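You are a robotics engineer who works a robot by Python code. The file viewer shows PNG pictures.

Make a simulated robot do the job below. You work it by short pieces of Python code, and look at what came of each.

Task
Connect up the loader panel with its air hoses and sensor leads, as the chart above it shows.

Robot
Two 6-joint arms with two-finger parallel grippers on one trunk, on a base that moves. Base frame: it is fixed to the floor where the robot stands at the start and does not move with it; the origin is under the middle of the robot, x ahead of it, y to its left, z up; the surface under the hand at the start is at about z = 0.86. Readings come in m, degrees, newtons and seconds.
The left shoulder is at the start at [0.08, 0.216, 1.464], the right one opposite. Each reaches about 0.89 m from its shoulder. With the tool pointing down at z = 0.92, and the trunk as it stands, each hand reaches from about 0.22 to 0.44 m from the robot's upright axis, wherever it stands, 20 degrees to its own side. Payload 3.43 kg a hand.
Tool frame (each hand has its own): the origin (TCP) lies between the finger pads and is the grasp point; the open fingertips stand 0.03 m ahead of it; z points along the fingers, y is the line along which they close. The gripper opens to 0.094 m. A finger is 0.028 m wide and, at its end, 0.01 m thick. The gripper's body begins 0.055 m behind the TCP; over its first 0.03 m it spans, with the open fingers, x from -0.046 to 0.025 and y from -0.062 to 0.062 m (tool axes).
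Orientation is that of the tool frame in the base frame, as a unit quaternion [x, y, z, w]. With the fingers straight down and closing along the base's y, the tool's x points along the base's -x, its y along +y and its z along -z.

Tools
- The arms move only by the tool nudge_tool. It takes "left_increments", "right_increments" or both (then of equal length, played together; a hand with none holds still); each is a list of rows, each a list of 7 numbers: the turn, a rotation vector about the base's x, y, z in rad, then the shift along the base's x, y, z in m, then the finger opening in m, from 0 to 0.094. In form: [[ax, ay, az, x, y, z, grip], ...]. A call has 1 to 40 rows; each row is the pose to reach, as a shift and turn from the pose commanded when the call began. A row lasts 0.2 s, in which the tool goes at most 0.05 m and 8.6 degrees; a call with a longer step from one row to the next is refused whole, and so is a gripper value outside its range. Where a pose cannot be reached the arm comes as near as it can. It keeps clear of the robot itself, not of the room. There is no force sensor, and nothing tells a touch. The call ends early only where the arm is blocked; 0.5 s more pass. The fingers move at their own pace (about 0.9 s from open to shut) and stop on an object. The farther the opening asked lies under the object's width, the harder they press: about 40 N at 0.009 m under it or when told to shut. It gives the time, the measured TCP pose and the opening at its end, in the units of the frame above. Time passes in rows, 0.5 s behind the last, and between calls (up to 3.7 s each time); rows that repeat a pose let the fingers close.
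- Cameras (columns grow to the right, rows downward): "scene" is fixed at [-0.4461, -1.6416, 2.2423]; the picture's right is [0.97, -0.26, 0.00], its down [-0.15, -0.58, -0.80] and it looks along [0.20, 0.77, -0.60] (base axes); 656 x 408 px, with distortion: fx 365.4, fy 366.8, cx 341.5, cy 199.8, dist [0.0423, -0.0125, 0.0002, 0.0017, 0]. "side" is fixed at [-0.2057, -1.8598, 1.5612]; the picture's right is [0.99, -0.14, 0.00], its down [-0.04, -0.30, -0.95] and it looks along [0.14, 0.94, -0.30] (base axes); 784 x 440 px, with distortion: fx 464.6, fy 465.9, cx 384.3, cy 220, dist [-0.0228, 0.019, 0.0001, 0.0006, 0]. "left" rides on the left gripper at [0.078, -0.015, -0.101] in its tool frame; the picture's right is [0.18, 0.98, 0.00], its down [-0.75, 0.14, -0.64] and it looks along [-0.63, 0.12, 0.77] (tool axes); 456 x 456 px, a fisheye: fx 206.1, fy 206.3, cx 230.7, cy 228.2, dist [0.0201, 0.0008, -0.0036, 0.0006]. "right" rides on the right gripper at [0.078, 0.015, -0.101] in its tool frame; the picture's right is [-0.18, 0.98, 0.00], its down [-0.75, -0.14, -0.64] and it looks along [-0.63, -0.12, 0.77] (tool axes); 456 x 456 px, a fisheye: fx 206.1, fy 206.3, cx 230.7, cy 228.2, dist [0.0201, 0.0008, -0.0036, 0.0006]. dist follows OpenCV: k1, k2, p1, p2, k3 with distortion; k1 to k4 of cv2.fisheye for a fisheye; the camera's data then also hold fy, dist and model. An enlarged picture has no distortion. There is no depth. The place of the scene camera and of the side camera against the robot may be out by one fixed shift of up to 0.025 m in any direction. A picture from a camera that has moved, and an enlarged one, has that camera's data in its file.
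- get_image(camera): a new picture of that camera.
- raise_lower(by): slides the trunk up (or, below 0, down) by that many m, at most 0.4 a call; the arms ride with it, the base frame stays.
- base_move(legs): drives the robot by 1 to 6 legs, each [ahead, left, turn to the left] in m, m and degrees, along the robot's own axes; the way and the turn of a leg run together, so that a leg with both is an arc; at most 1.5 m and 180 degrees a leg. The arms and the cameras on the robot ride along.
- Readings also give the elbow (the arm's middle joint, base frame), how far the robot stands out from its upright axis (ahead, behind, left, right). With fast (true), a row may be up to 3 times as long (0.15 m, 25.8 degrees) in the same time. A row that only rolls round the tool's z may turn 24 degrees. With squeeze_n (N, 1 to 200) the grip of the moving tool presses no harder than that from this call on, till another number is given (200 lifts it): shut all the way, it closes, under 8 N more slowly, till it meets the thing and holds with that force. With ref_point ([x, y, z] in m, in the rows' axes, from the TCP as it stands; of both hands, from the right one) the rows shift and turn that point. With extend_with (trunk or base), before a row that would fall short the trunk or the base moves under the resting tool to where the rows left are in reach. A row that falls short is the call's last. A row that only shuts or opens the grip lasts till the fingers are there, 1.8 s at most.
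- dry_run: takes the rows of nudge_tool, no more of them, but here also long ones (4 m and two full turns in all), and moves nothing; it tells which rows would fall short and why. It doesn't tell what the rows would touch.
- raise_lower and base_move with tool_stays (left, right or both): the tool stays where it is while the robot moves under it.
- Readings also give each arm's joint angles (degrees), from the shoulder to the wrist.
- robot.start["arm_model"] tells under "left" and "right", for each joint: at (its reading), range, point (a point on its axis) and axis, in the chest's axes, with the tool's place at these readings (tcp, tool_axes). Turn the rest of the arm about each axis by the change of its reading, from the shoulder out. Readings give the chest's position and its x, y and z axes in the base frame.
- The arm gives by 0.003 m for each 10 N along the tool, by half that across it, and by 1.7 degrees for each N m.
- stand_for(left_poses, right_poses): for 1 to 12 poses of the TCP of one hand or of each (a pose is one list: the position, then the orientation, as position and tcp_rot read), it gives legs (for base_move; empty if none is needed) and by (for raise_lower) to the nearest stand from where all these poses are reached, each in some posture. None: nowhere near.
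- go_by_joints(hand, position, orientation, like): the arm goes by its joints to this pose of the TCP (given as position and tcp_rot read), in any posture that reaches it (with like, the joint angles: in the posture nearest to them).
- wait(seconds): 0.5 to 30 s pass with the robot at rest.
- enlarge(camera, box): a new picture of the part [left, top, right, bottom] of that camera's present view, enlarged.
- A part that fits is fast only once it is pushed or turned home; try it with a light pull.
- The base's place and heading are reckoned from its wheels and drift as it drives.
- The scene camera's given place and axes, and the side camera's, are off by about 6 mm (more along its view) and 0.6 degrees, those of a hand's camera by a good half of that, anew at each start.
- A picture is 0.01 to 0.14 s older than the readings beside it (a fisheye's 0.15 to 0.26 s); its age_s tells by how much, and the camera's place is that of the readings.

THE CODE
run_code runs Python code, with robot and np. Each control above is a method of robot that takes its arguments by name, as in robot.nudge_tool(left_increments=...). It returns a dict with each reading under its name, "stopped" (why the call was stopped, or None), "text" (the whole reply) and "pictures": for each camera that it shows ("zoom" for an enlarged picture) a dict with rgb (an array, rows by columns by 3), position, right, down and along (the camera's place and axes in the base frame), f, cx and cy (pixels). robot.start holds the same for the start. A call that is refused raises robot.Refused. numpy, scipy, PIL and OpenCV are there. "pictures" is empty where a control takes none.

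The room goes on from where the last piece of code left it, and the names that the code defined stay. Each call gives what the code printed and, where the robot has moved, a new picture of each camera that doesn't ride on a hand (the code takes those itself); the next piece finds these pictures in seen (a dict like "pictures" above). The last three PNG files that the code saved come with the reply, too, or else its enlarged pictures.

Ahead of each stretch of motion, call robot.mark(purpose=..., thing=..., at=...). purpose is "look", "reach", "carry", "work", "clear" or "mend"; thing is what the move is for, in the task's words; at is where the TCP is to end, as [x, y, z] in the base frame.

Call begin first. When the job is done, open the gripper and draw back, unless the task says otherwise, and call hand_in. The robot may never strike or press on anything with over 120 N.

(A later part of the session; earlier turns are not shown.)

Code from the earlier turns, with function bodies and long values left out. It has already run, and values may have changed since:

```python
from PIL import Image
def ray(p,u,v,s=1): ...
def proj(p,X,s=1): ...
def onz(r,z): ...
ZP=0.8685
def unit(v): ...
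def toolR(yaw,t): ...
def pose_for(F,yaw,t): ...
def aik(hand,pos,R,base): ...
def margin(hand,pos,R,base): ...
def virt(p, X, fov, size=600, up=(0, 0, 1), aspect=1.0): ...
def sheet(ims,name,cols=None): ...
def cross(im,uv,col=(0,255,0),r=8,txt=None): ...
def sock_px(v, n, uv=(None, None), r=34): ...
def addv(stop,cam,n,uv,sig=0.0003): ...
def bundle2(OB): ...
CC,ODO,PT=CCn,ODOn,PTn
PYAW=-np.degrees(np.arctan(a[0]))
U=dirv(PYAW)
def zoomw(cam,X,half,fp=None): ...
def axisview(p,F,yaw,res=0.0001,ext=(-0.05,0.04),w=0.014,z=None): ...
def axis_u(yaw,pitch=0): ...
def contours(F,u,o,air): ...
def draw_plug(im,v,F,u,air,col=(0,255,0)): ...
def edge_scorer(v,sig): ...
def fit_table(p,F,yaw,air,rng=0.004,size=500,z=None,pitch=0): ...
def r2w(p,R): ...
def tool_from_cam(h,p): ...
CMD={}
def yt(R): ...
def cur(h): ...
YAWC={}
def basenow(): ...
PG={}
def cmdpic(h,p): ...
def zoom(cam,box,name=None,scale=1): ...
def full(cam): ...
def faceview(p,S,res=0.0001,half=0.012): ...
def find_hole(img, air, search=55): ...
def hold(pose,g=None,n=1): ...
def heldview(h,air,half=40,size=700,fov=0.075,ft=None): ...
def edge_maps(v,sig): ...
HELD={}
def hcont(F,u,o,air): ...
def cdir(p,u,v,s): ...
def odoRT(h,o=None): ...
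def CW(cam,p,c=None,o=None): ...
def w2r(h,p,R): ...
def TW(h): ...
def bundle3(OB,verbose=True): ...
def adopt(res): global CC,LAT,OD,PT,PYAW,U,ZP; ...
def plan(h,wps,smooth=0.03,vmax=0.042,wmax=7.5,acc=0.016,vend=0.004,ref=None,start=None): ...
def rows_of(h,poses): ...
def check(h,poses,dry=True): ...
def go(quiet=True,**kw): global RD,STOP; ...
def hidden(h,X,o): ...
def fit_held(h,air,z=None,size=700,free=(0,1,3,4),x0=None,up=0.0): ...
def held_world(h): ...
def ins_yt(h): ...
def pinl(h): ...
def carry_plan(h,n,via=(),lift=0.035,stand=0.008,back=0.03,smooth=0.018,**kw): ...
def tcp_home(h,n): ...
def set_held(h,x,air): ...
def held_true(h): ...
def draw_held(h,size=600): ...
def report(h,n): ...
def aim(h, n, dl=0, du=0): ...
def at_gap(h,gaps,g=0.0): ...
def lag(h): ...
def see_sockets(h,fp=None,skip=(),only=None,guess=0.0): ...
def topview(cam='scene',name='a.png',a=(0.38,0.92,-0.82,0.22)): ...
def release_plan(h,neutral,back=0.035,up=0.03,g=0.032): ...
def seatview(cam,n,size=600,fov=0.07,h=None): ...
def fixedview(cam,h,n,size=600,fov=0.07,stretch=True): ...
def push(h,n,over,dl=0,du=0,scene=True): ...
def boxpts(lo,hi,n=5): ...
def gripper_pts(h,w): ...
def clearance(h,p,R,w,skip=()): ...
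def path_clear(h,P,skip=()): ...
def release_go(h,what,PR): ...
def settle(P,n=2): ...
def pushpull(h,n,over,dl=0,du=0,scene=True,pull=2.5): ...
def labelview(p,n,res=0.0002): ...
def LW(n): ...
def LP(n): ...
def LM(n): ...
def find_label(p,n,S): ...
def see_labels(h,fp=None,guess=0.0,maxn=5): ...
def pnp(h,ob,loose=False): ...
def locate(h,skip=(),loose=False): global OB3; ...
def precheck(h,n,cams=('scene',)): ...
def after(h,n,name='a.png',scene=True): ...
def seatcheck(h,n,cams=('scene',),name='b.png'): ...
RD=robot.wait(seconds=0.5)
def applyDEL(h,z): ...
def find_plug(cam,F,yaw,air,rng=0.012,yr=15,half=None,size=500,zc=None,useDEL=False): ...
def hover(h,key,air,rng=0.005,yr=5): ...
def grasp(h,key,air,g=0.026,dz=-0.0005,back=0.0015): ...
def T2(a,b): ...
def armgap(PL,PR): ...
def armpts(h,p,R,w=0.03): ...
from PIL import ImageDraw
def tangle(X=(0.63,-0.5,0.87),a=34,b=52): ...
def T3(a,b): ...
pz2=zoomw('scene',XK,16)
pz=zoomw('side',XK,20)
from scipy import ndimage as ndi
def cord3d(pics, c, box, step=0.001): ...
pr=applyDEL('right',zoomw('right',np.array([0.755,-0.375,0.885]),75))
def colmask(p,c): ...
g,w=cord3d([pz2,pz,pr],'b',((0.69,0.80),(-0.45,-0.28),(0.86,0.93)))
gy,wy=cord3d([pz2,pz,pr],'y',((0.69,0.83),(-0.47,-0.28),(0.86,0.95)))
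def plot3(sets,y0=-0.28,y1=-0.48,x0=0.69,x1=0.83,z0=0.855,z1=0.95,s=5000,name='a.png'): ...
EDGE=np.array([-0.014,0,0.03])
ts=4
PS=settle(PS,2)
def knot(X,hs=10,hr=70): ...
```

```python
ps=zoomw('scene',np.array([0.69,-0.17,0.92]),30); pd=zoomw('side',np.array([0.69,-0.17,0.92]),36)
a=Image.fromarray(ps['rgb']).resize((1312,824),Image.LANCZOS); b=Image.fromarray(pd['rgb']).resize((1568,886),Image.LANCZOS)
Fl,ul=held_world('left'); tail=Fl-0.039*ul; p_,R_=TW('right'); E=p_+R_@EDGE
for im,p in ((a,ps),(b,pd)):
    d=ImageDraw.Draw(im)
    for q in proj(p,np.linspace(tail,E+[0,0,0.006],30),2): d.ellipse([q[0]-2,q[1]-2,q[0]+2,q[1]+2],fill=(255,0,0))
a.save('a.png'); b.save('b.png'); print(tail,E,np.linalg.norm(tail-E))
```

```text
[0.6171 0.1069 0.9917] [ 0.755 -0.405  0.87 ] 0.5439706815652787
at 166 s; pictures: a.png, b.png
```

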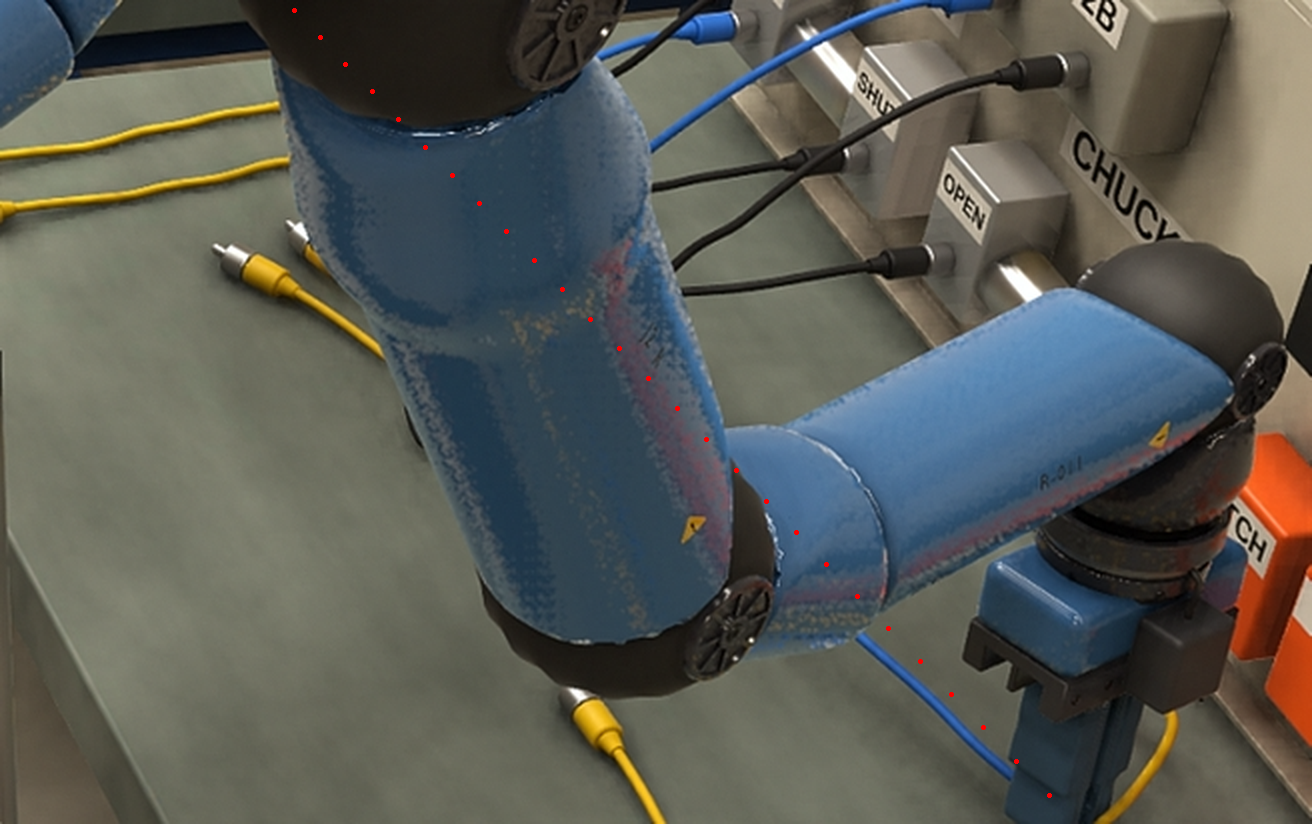

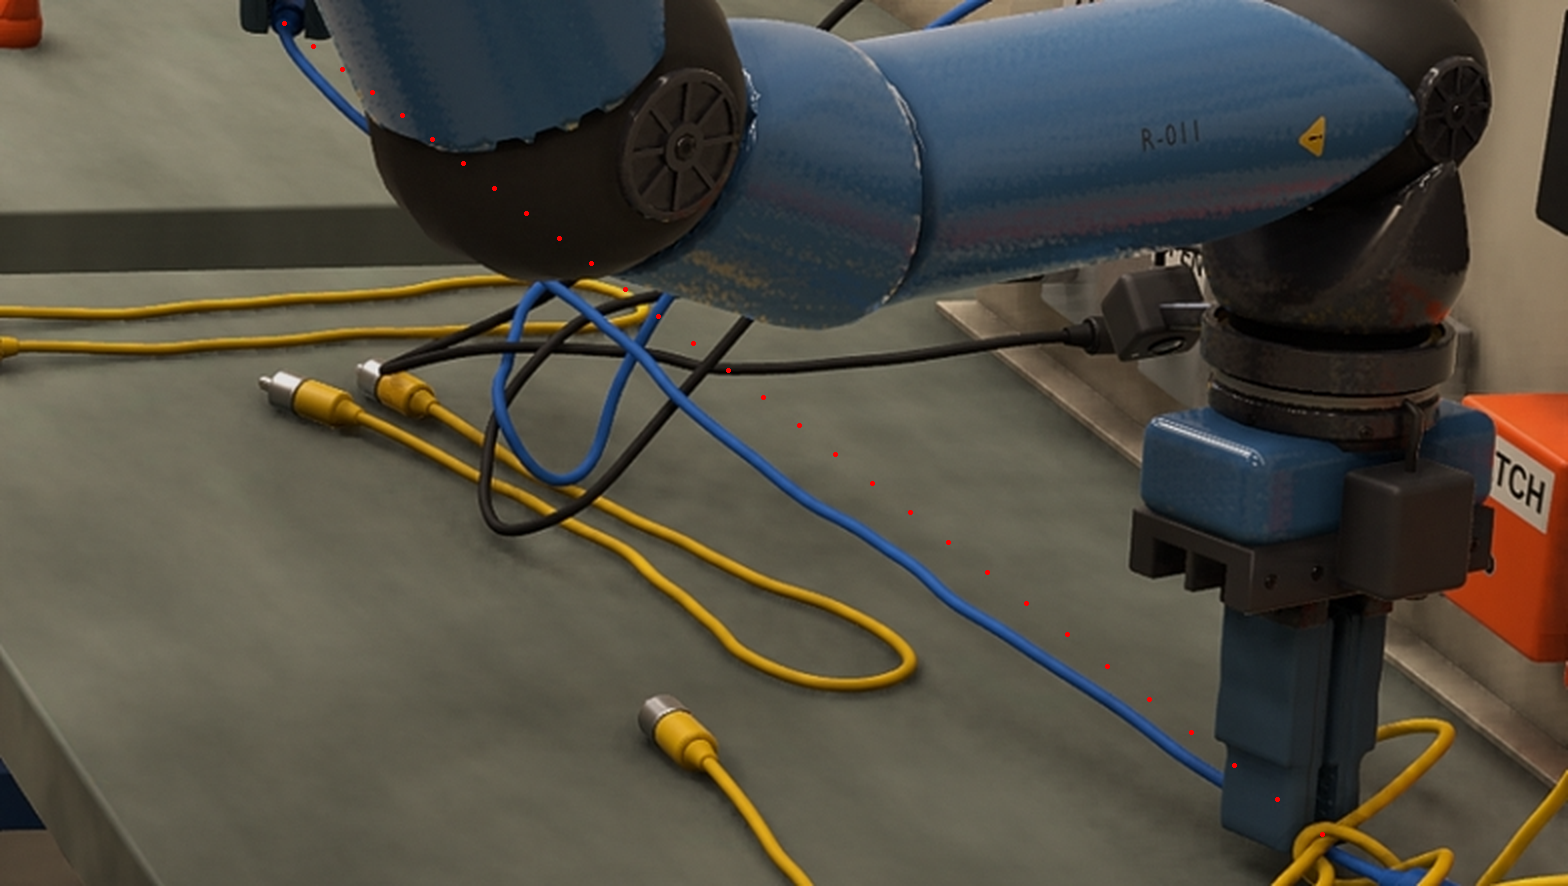

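```python
def lpull(d,vmax=0.006):
    Fl,ul=held_world('left'); p_,R_=TW('right'); dr=unit((Fl-0.039*ul-(p_+R_@EDGE))*[1,1,0]); y,t=yt(TW('left')[1])
    return plan('left',[(Fl+dr*d,y,t,0.0)],vmax=vmax,acc=0.006,ref=HELD['left'][0])
PL=settle(lpull(0.032),2)
PS=plan('right',[((0.755,-0.405,0.866),-76,ts,0.007)],ref=EDGE,acc=0.006,vmax=0.003)
go(left=PL,right=PS)
knot((0.76,-0.43,0.885),hs=8)
```

```text
left t 167.7 err mm [ 0.5  0.8 -1.2] deg [-0.15  0.12  0.22] width 0.0126 q [39.2, -4.8, 0.0, 120.0, -11.1, -90.6, 22.7] chest z 1.4631 stopped None
right t 167.7 err mm [1.2 0.6 2. ] deg [ 0.26 -0.11  0.17] width 0.0067 q [-24.1, 23.4, 0.0, 65.3, -3.7, -88.9, 95.7] chest z 1.4631 stopped None
left err [ 0.5  0.8 -1.2]
right err [1.2 0.6 2. ]
at 168 s; pictures: scene, side, a.png, b.png, c.png
```

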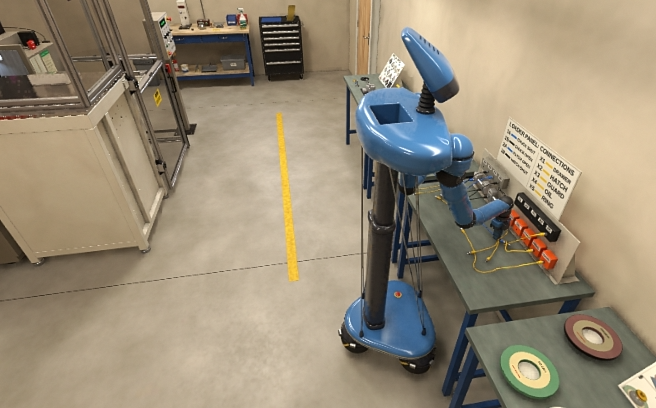

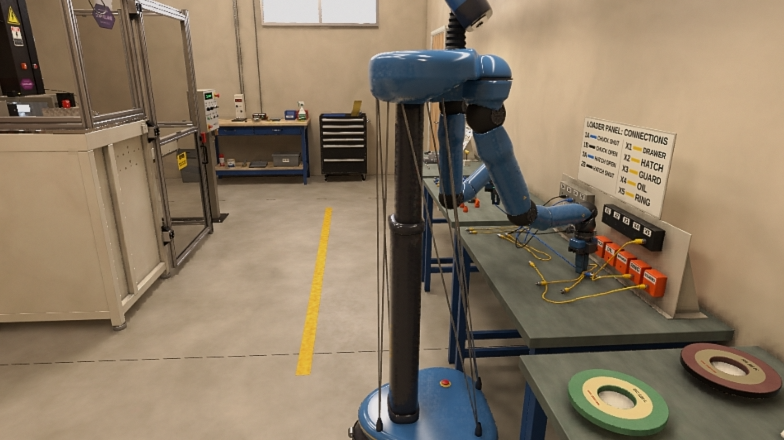

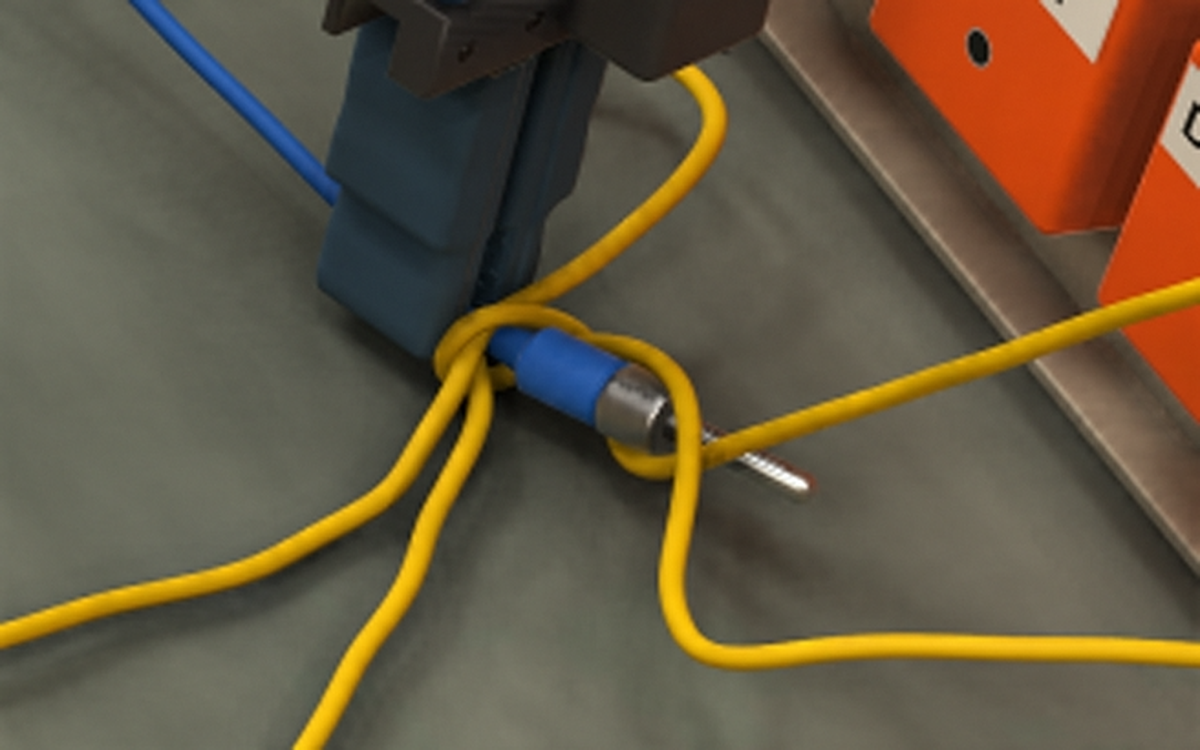

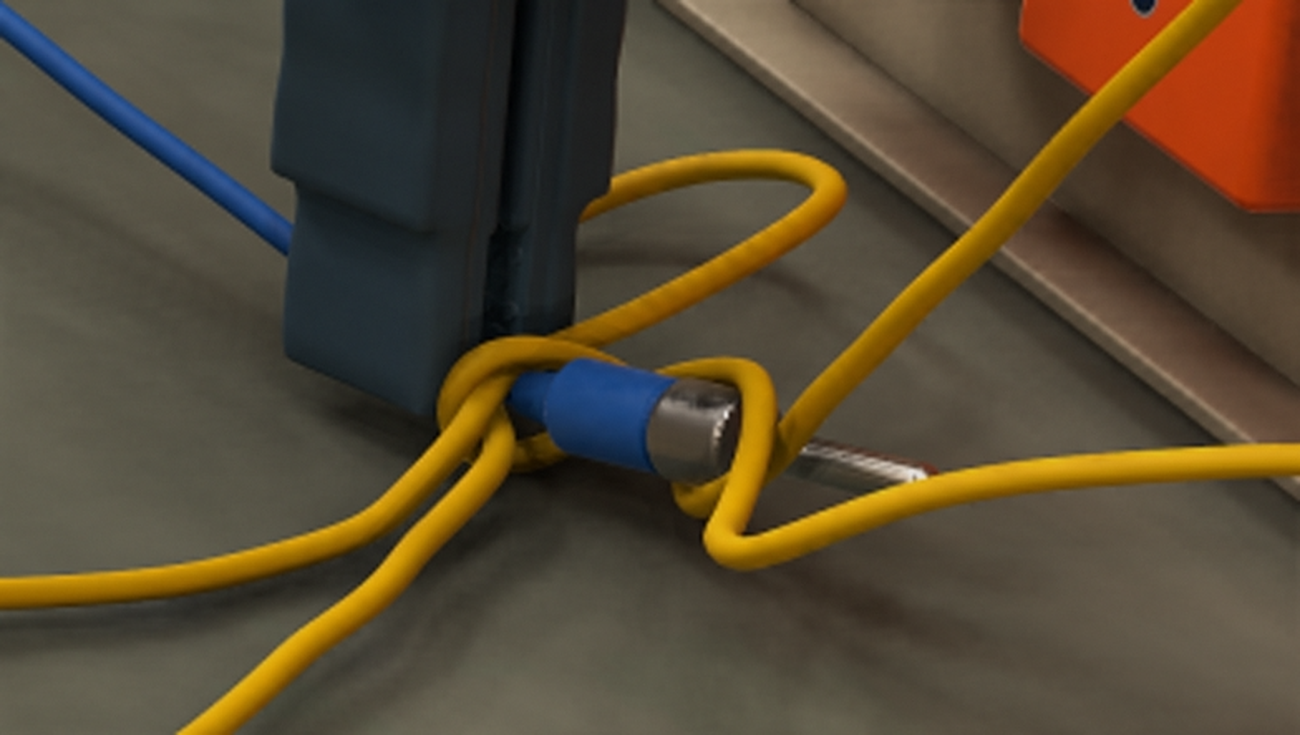

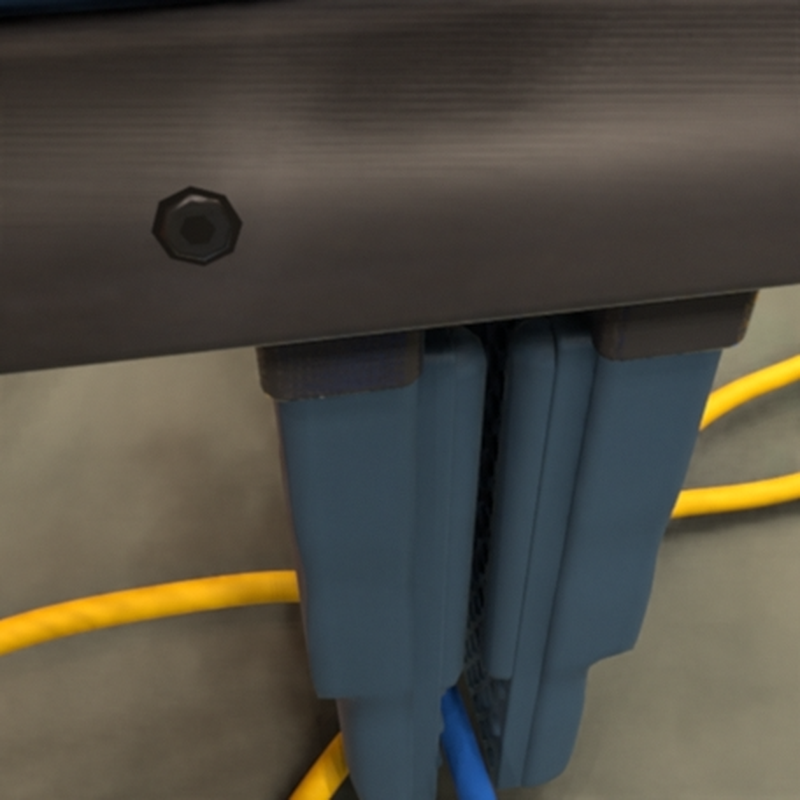

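```python
PL=lpull(0.011,0.003); PL=settle([PL[0]]*0+PL,2)
x=(TW('right')[0],TW('right')[1],0.012,YAWC['right'])
go(left=PL,right=[x])
knot((0.76,-0.425,0.885),hs=8)
```

```text
left t 169.3 err mm [ 0.2 -3.  -2.6] deg [-0.64 -0.1  -0.11] width 0.0126 q [41.1, -4.4, 0.0, 119.5, -9.6, -90.4, 20.7] chest z 1.4631 stopped None
right t 169.3 err mm [1.5 4.  2.1] deg [ 0.31  0.13 -0.16] width 0.0109 q [-24.3, 23.7, 0.0, 64.9, -3.7, -89.1, 96.3] chest z 1.4631 stopped None
left err [ 0.2 -3.  -2.6]
right err [1.5 4.  2.1]
at 174 s; pictures: scene, side, a.png, b.png, c.png
```

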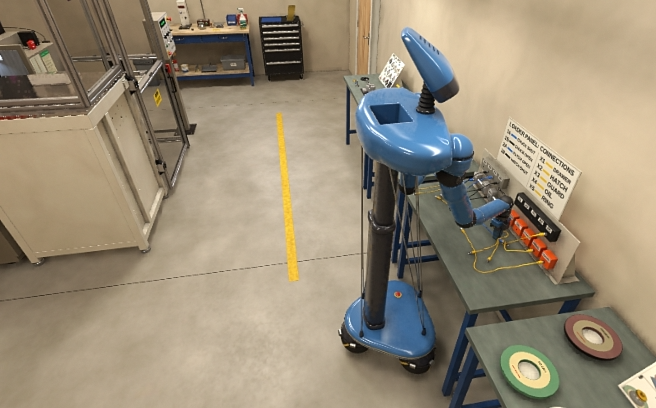

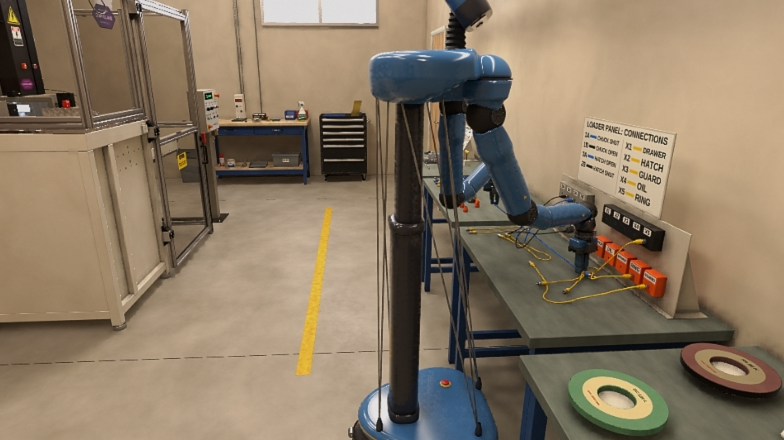

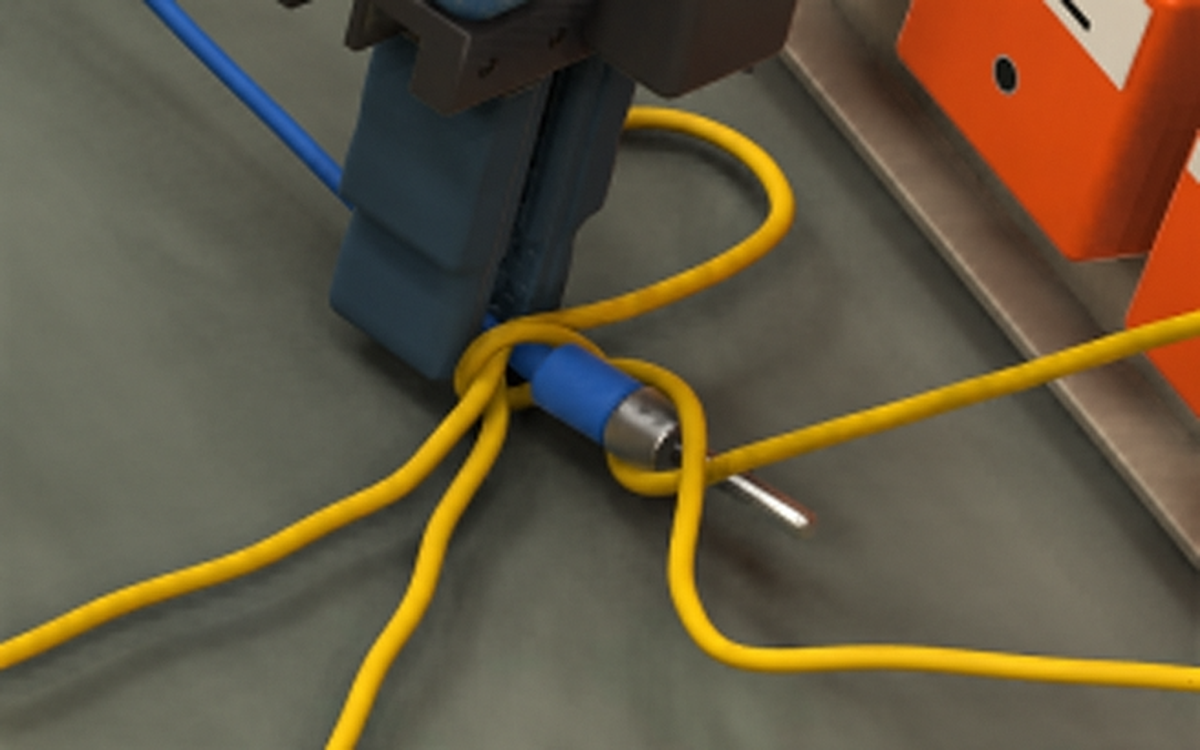

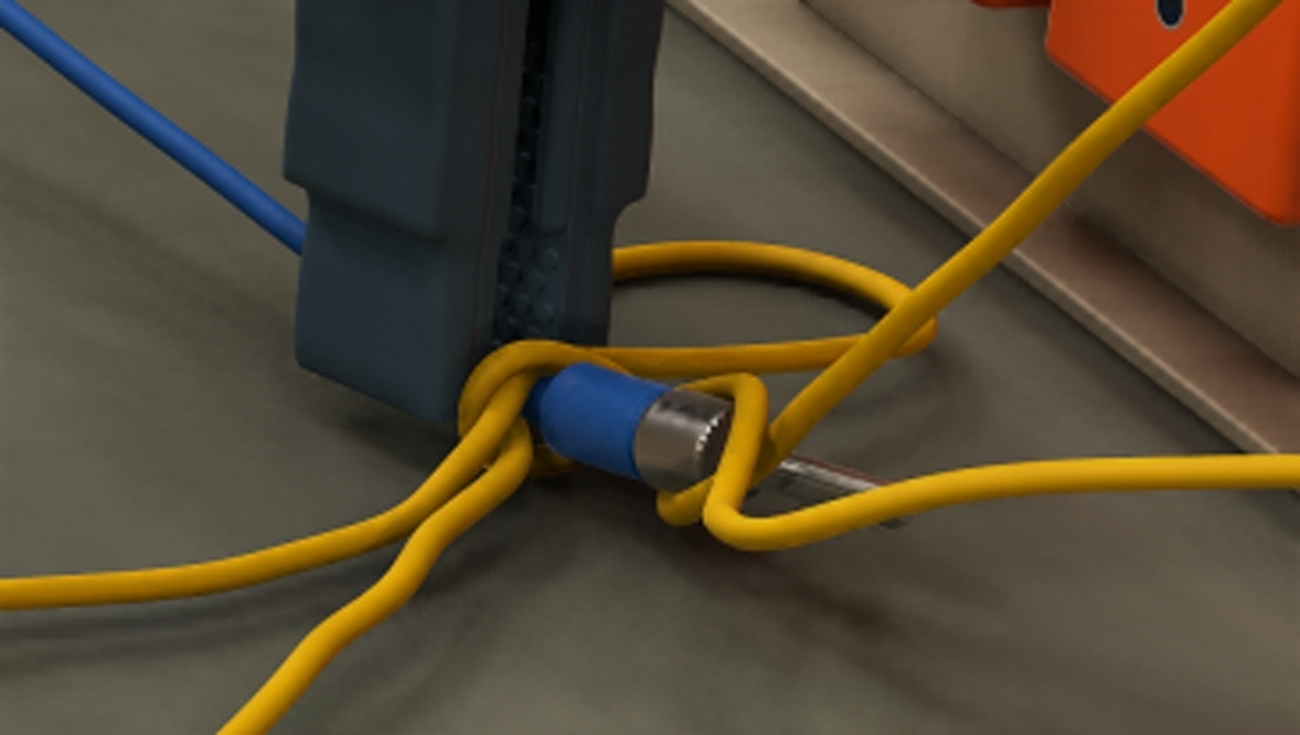

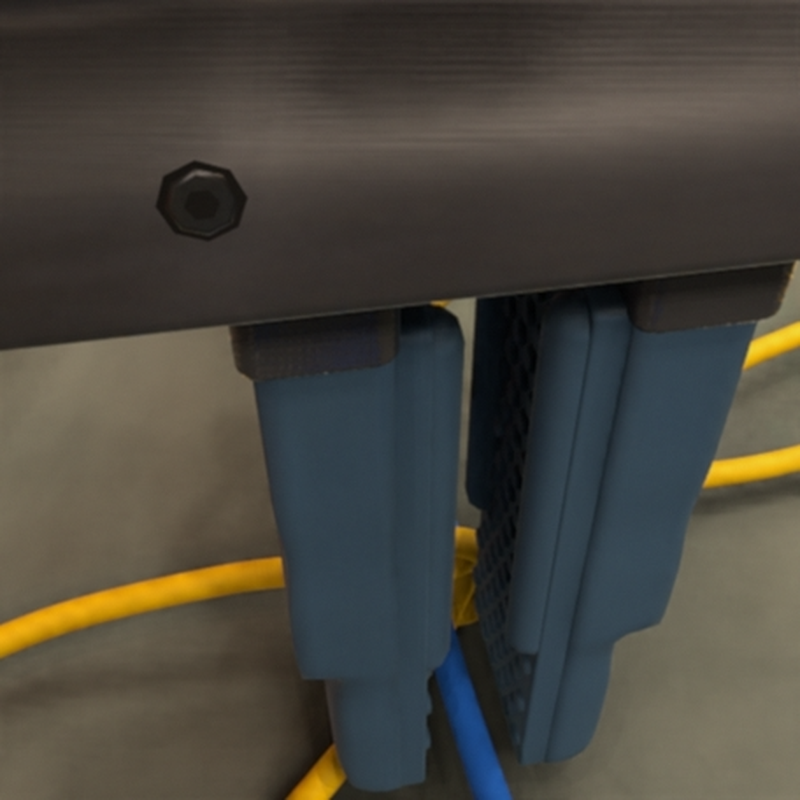

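```python
Fl,ul=held_world('left'); print(Fl)
PL=plan('left',[((0.612,0.256,0.995),60,27,0.0)],vmax=0.012,acc=0.006,ref=HELD['left'][0]); n=len(PL)
E0=np.array([0.755,-0.405,0.866]); E1=np.array([0.730,-0.316,0.898]); R_=toolR(-76,ts); PS=[]
fr=[np.linalg.norm(x[0]-TW('left')[0])/np.linalg.norm(PL[-1][0]-TW('left')[0]) for x in PL]
for i,s_ in enumerate([0]+fr):
    d=0.12+0.88*s_; E=E0+(E1-E0)*[d,d,max(0,s_-0.35)/0.65]; PS.append((E-R_@EDGE,R_,0.012,-76))
PL=[(TW('left')[0],TW('left')[1],0.0,YAWC['left'])]+PL
PL=settle(PL,3); check('right',PS,dry=False); path_clear('right',PS); armgap(PL,PS)
go(left=PL,right=PS)
knot((0.74,-0.36,0.94),hs=11)
```

```text
[0.6253 0.1822 0.9934]
right 9 rows; least joint margin 21.1 at row 8 [ -34.   26.    0.   67.    4.  -94. -106.]
clear mm: {}
least gap between arms mm 270 at row 8
left t 177.9 err mm [ 0.5  0.3 -1. ] deg [ 0.09  0.04 -0.03] width 0.0125 q [52.1, 1.9, 0.0, 112.9, -5.5, -88.3, 10.8] chest z 1.4631 stopped None
right t 177.9 err mm [-0.2  1.4 -0.5] deg [-0.17  0.07 -0.16] width 0.0116 q [-34.6, 25.8, 0.0, 67.0, -4.0, -94.1, 106.4] chest z 1.4631 stopped None
left err [ 0.5  0.3 -1. ]
right err [-0.2  1.4 -0.5]
at 178 s; pictures: scene, side, a.png, b.png, c.png
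```

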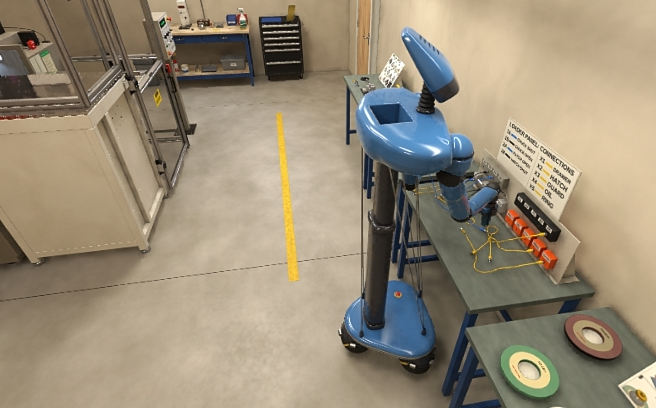

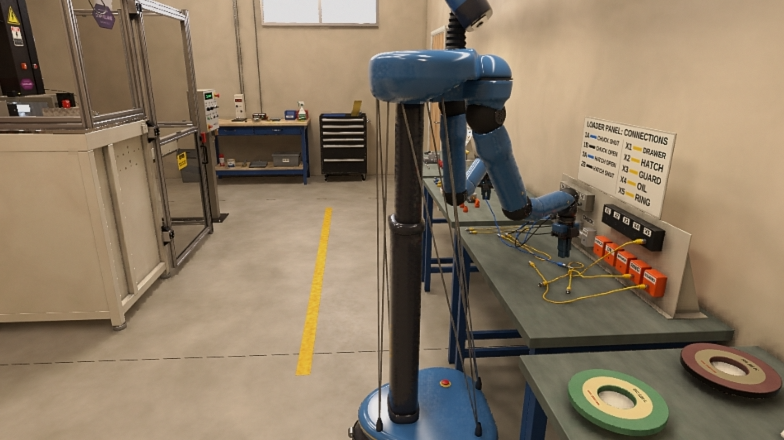

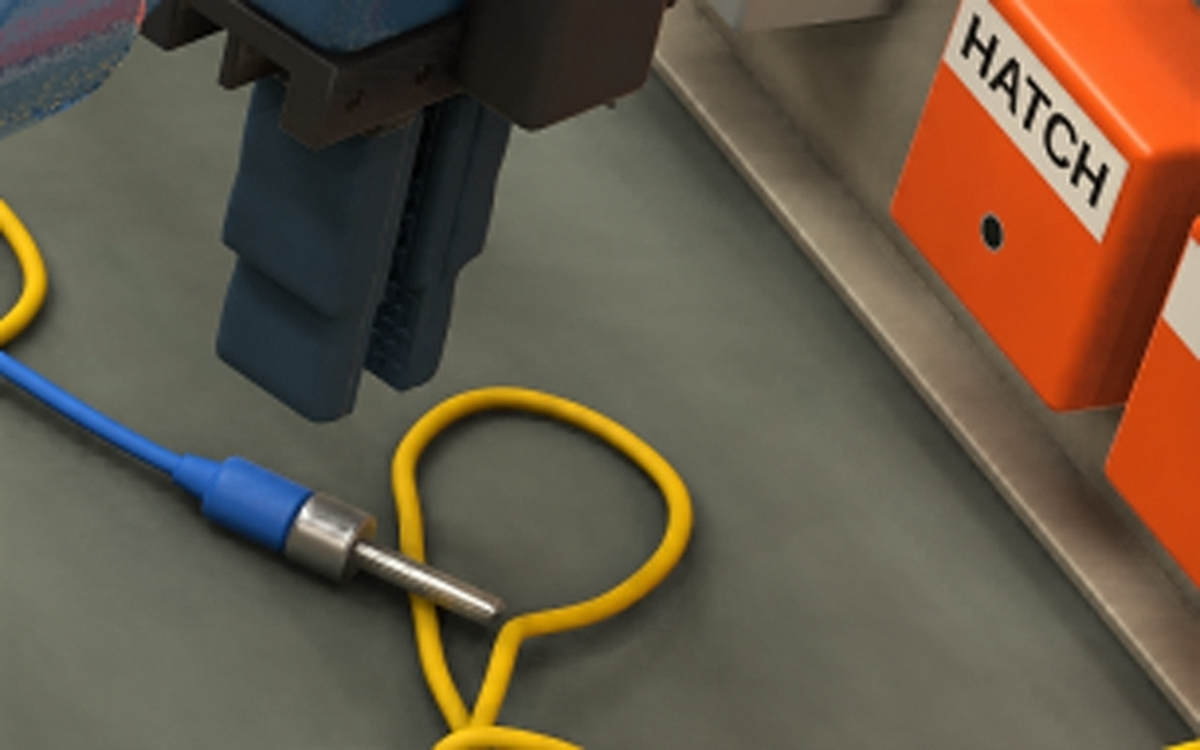

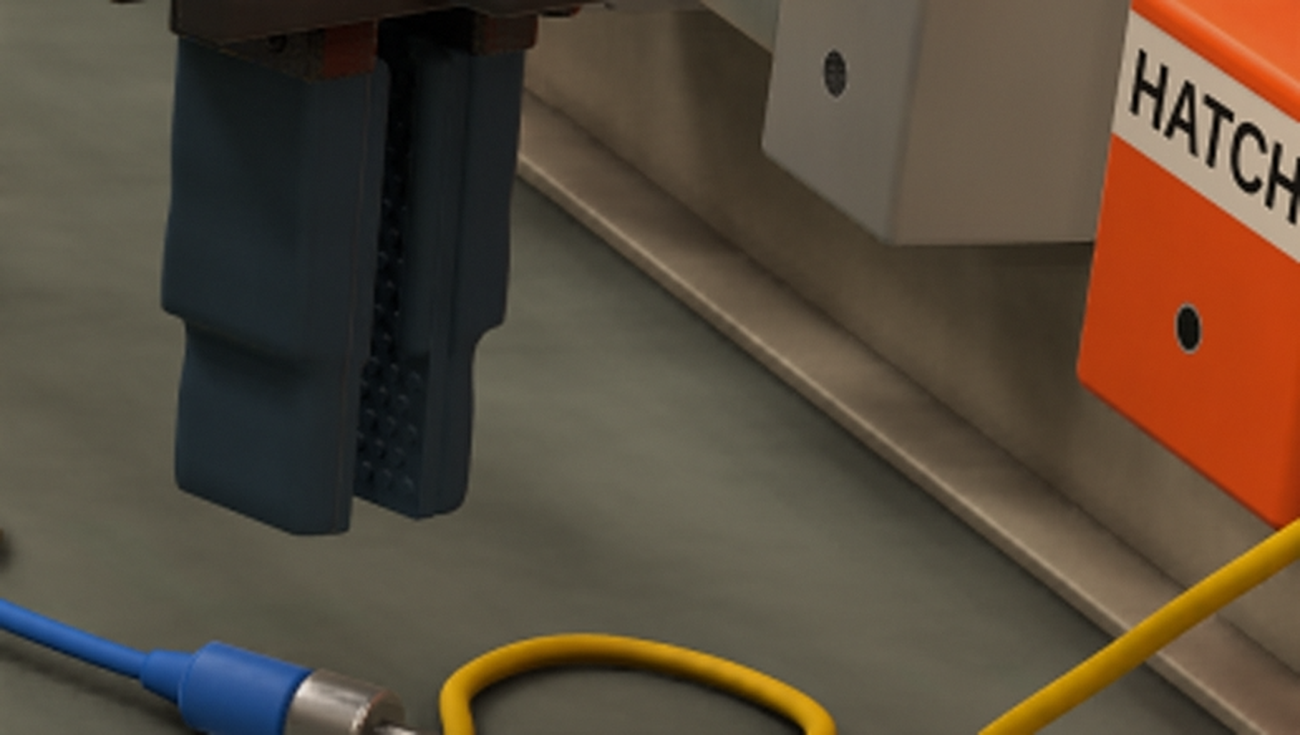

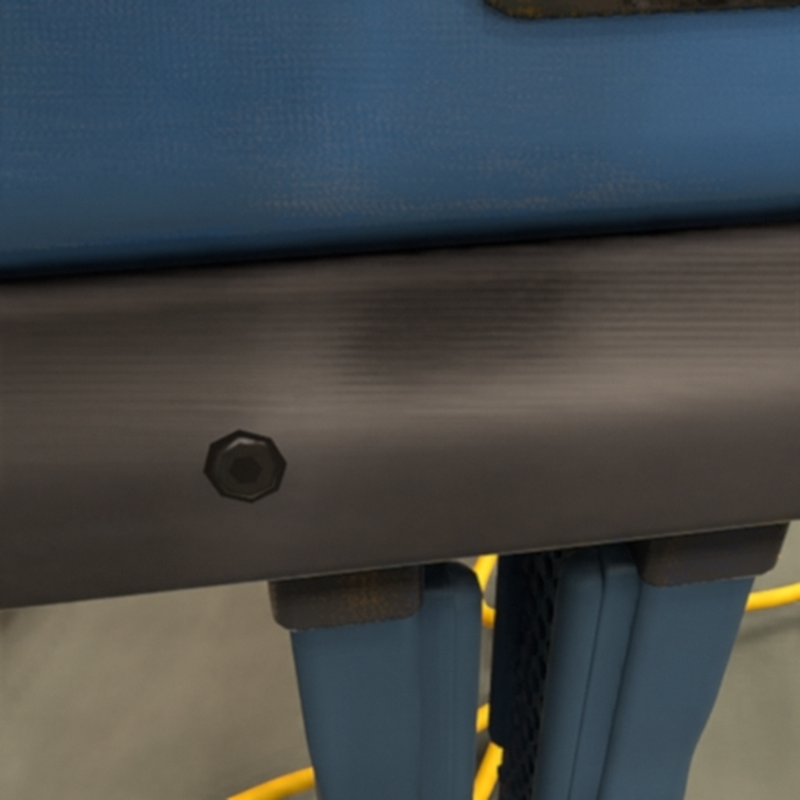

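```python
tangle((0.68,-0.42,0.88),32,46)
ims=[]
for n in ('X5','RING','GUARD'): ims.append(seatview('side',n,500))
sheet(ims,'c.png')
```

```text
at 178 s; pictures: a.png, b.png, c.png
```

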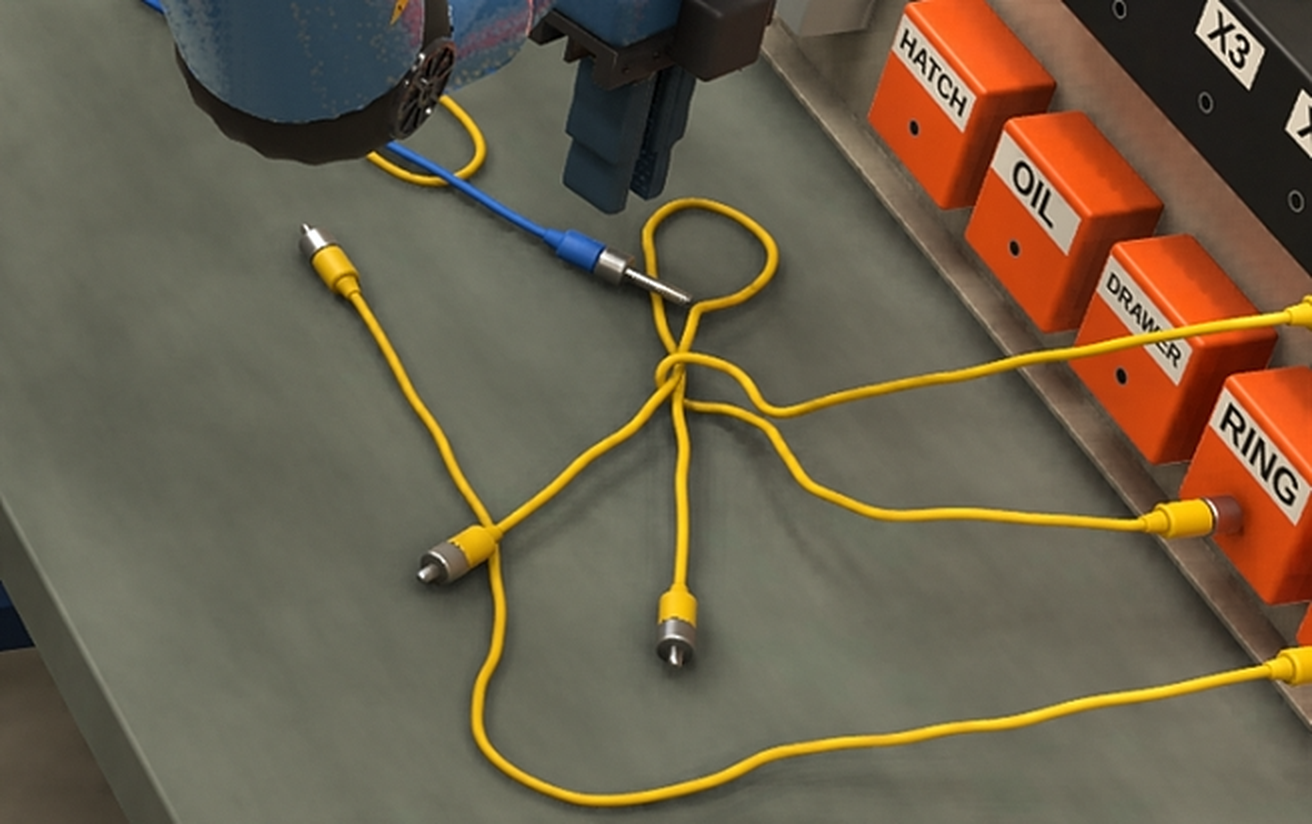

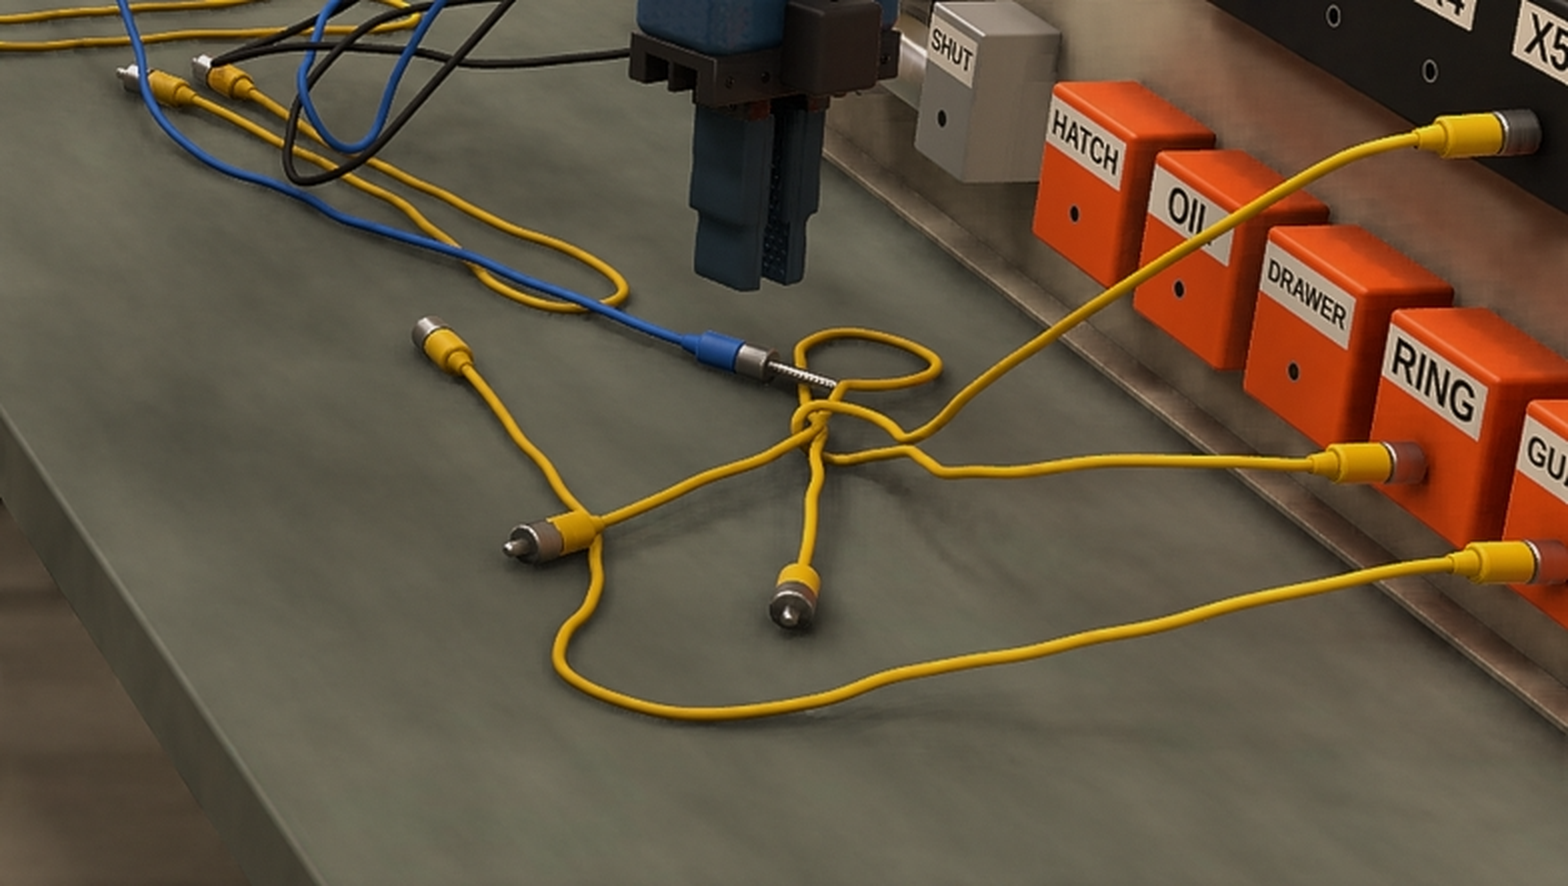

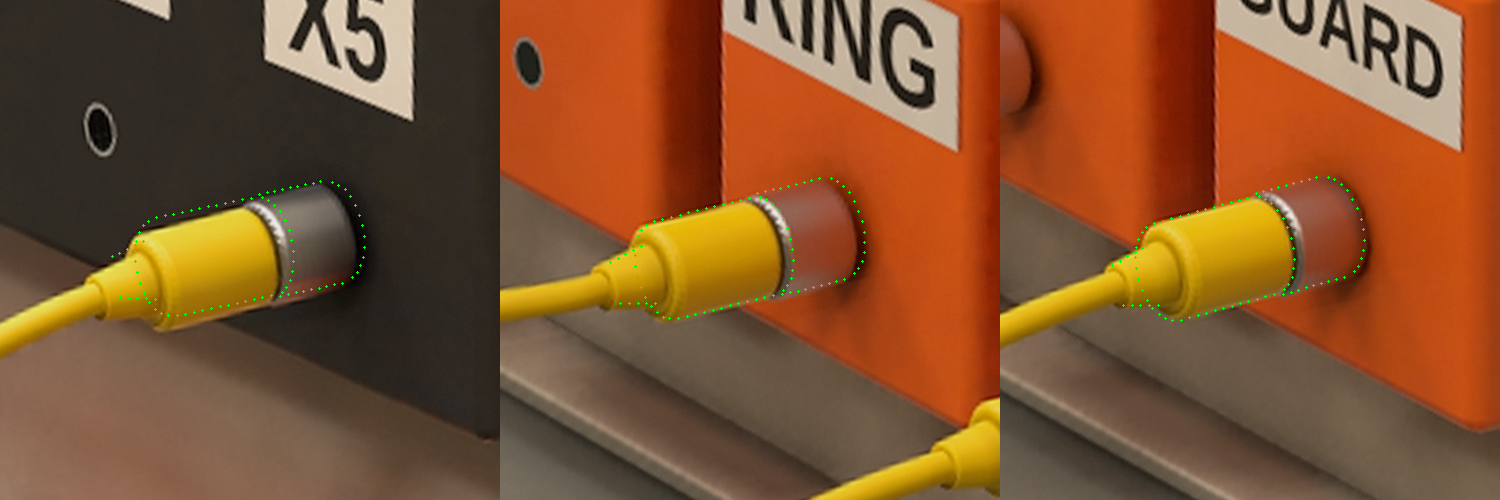

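```python
ims=[]
for cam in ('side','scene'):
    p=zoomw(cam,PT['X5']-0.015*U,10); ims.append(Image.fromarray(p['rgb']).resize((800,480),Image.LANCZOS))
sheet(ims,'b.png')
sheet([seatview('scene',n,500) for n in ('X5','RING','GUARD')],'c.png')
import glob,os
fs_=sorted(glob.glob('*zoom*.png'),key=os.path.getmtime); print(len(fs_),fs_[-5:]); print(os.getcwd()); print(sorted(os.listdir('.'))[:10])
```

```text
0 []
/workdir/runs/start0
['.link', '.mark', '.new', '.shown', 'a.png', 'b.png', 'c.png', 'now.json', 'pics', 'printed.txt']
at 178 s; pictures: b.png, c.png
```

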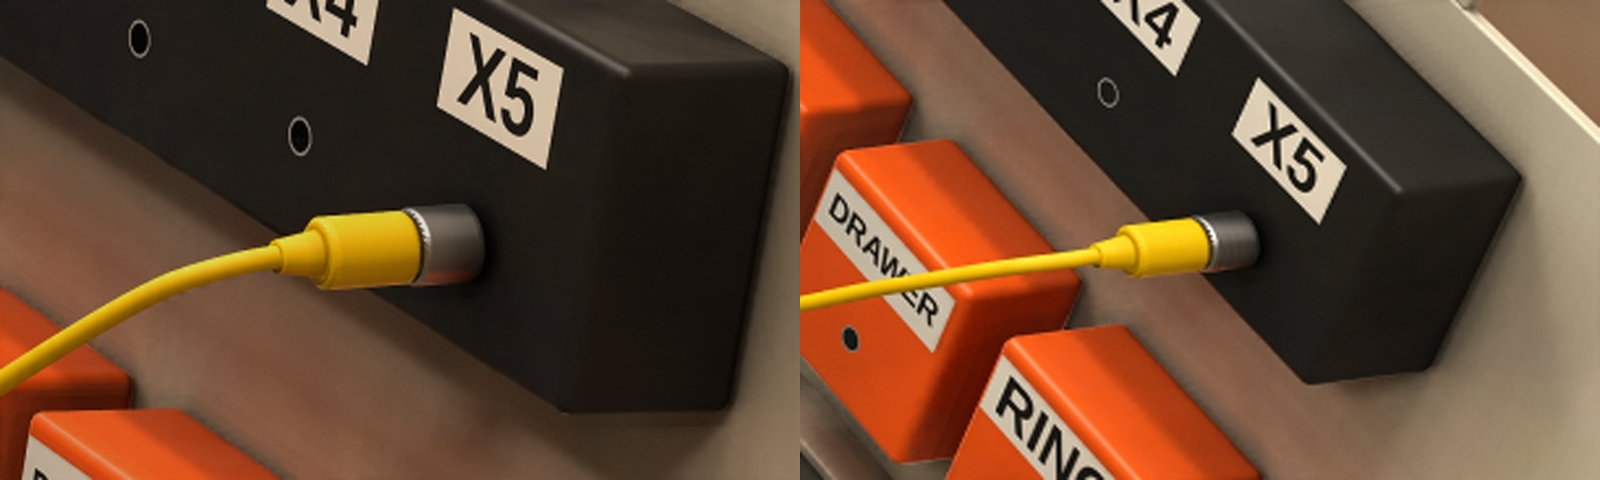

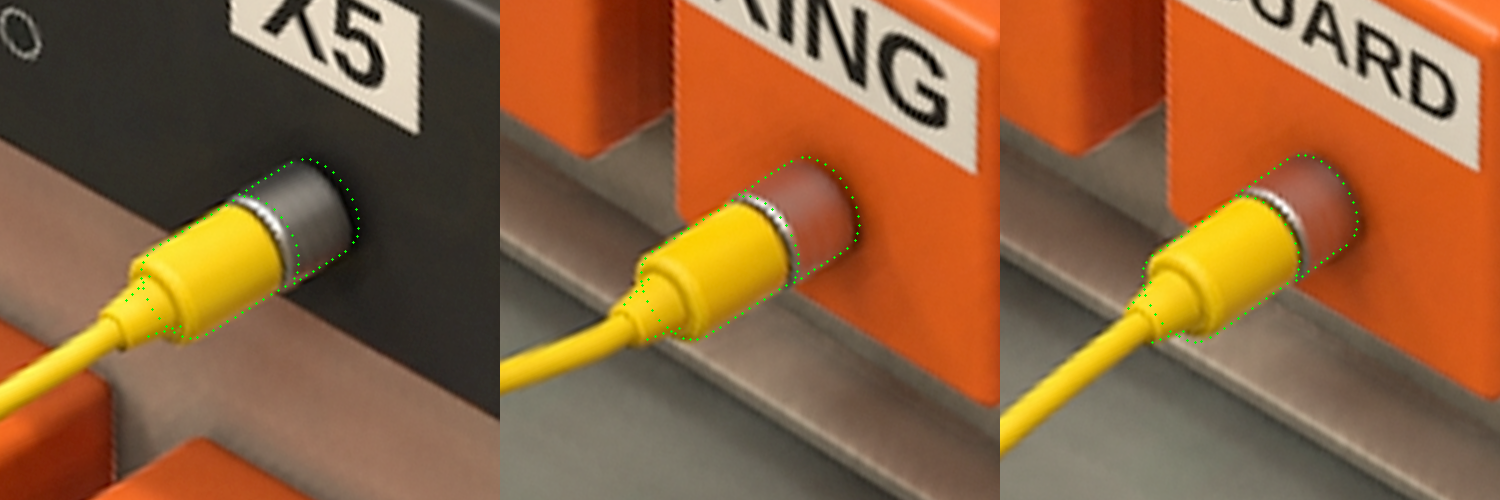

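```python
RESEAT=['X5','RING']
for t in (25,28,30,33,35):
    for n in ('CS','RING','DRAWER'):
        p,R=pose_for(PT[n]+0.008*U,PYAW,t); print(t,n,{k:round(v*1000,1) for k,v in clearance('right',p,R,0.03,skip=(n,)).items() if v<0.02},round(margin('right',*w2r('right',p,R),basenow())[0],1))
ps=zoomw('scene',np.array([0.72,-0.33,0.867]),14); X=onz(ray(zoomw('scene',np.array([0.68,-0.42,0.88]),32),622/2,270/2),ZP); print(X)
F,y,im=find_plug('scene',X,-65,True); F2,y2,im2=find_plug('side',F,y,True,rng=0.006); PG['Ba2']=(F,y); sheet([im,im2],'a.png')
```

```text
25 CS {'low': np.float64(0.0), 'up': np.float64(7.8), '2B': np.float64(1.7)} 24.5
25 RING {'low': np.float64(0.0), 'up': np.float64(7.8), 'X5': np.float64(-6.2)} 39.5
25 DRAWER {'low': np.float64(0.0), 'up': np.float64(7.7)} 39.6
28 CS {'low': np.float64(0.0), 'up': np.float64(12.0), '2B': np.float64(5.1)} 27.5
28 RING {'low': np.float64(0.0), 'up': np.float64(12.1), 'X5': np.float64(-5.5)} 42.7
28 DRAWER {'low': np.float64(0.0), 'up': np.float64(12.0)} 42.6
30 CS {'low': np.float64(0.0), 'up': np.float64(15.5), '2B': np.float64(8.9)} 29.2
30 RING {'low': np.float64(0.0), 'up': np.float64(15.5), 'X5': np.float64(-4.9)} 44.9
30 DRAWER {'low': np.float64(0.0), 'up': np.float64(15.5)} 44.7
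33 CS {'low': np.float64(0.0), 'up': np.float64(19.9), '2B': np.float64(13.5)} 31.3
33 RING {'low': np.float64(0.0), 'up': np.float64(19.9), 'X5': np.float64(-4.1)} 48.4
33 DRAWER {'low': np.float64(0.0), 'up': np.float64(19.9)} 48.0
35 CS {'low': np.float64(0.0), '2B': np.float64(13.9)} 32.4
35 RING {'low': np.float64(0.0), 'X5': np.float64(-2.1)} 50.8
35 DRAWER {'low': np.float64(0.0)} 50.3
[ 0.7276 -0.322   0.8666]
scene plug [ 0.7291 -0.324   0.8666] -56.1
side plug [ 0.7257 -0.3269  0.8666] -64.2
at 178 s; pictures: a.png
```

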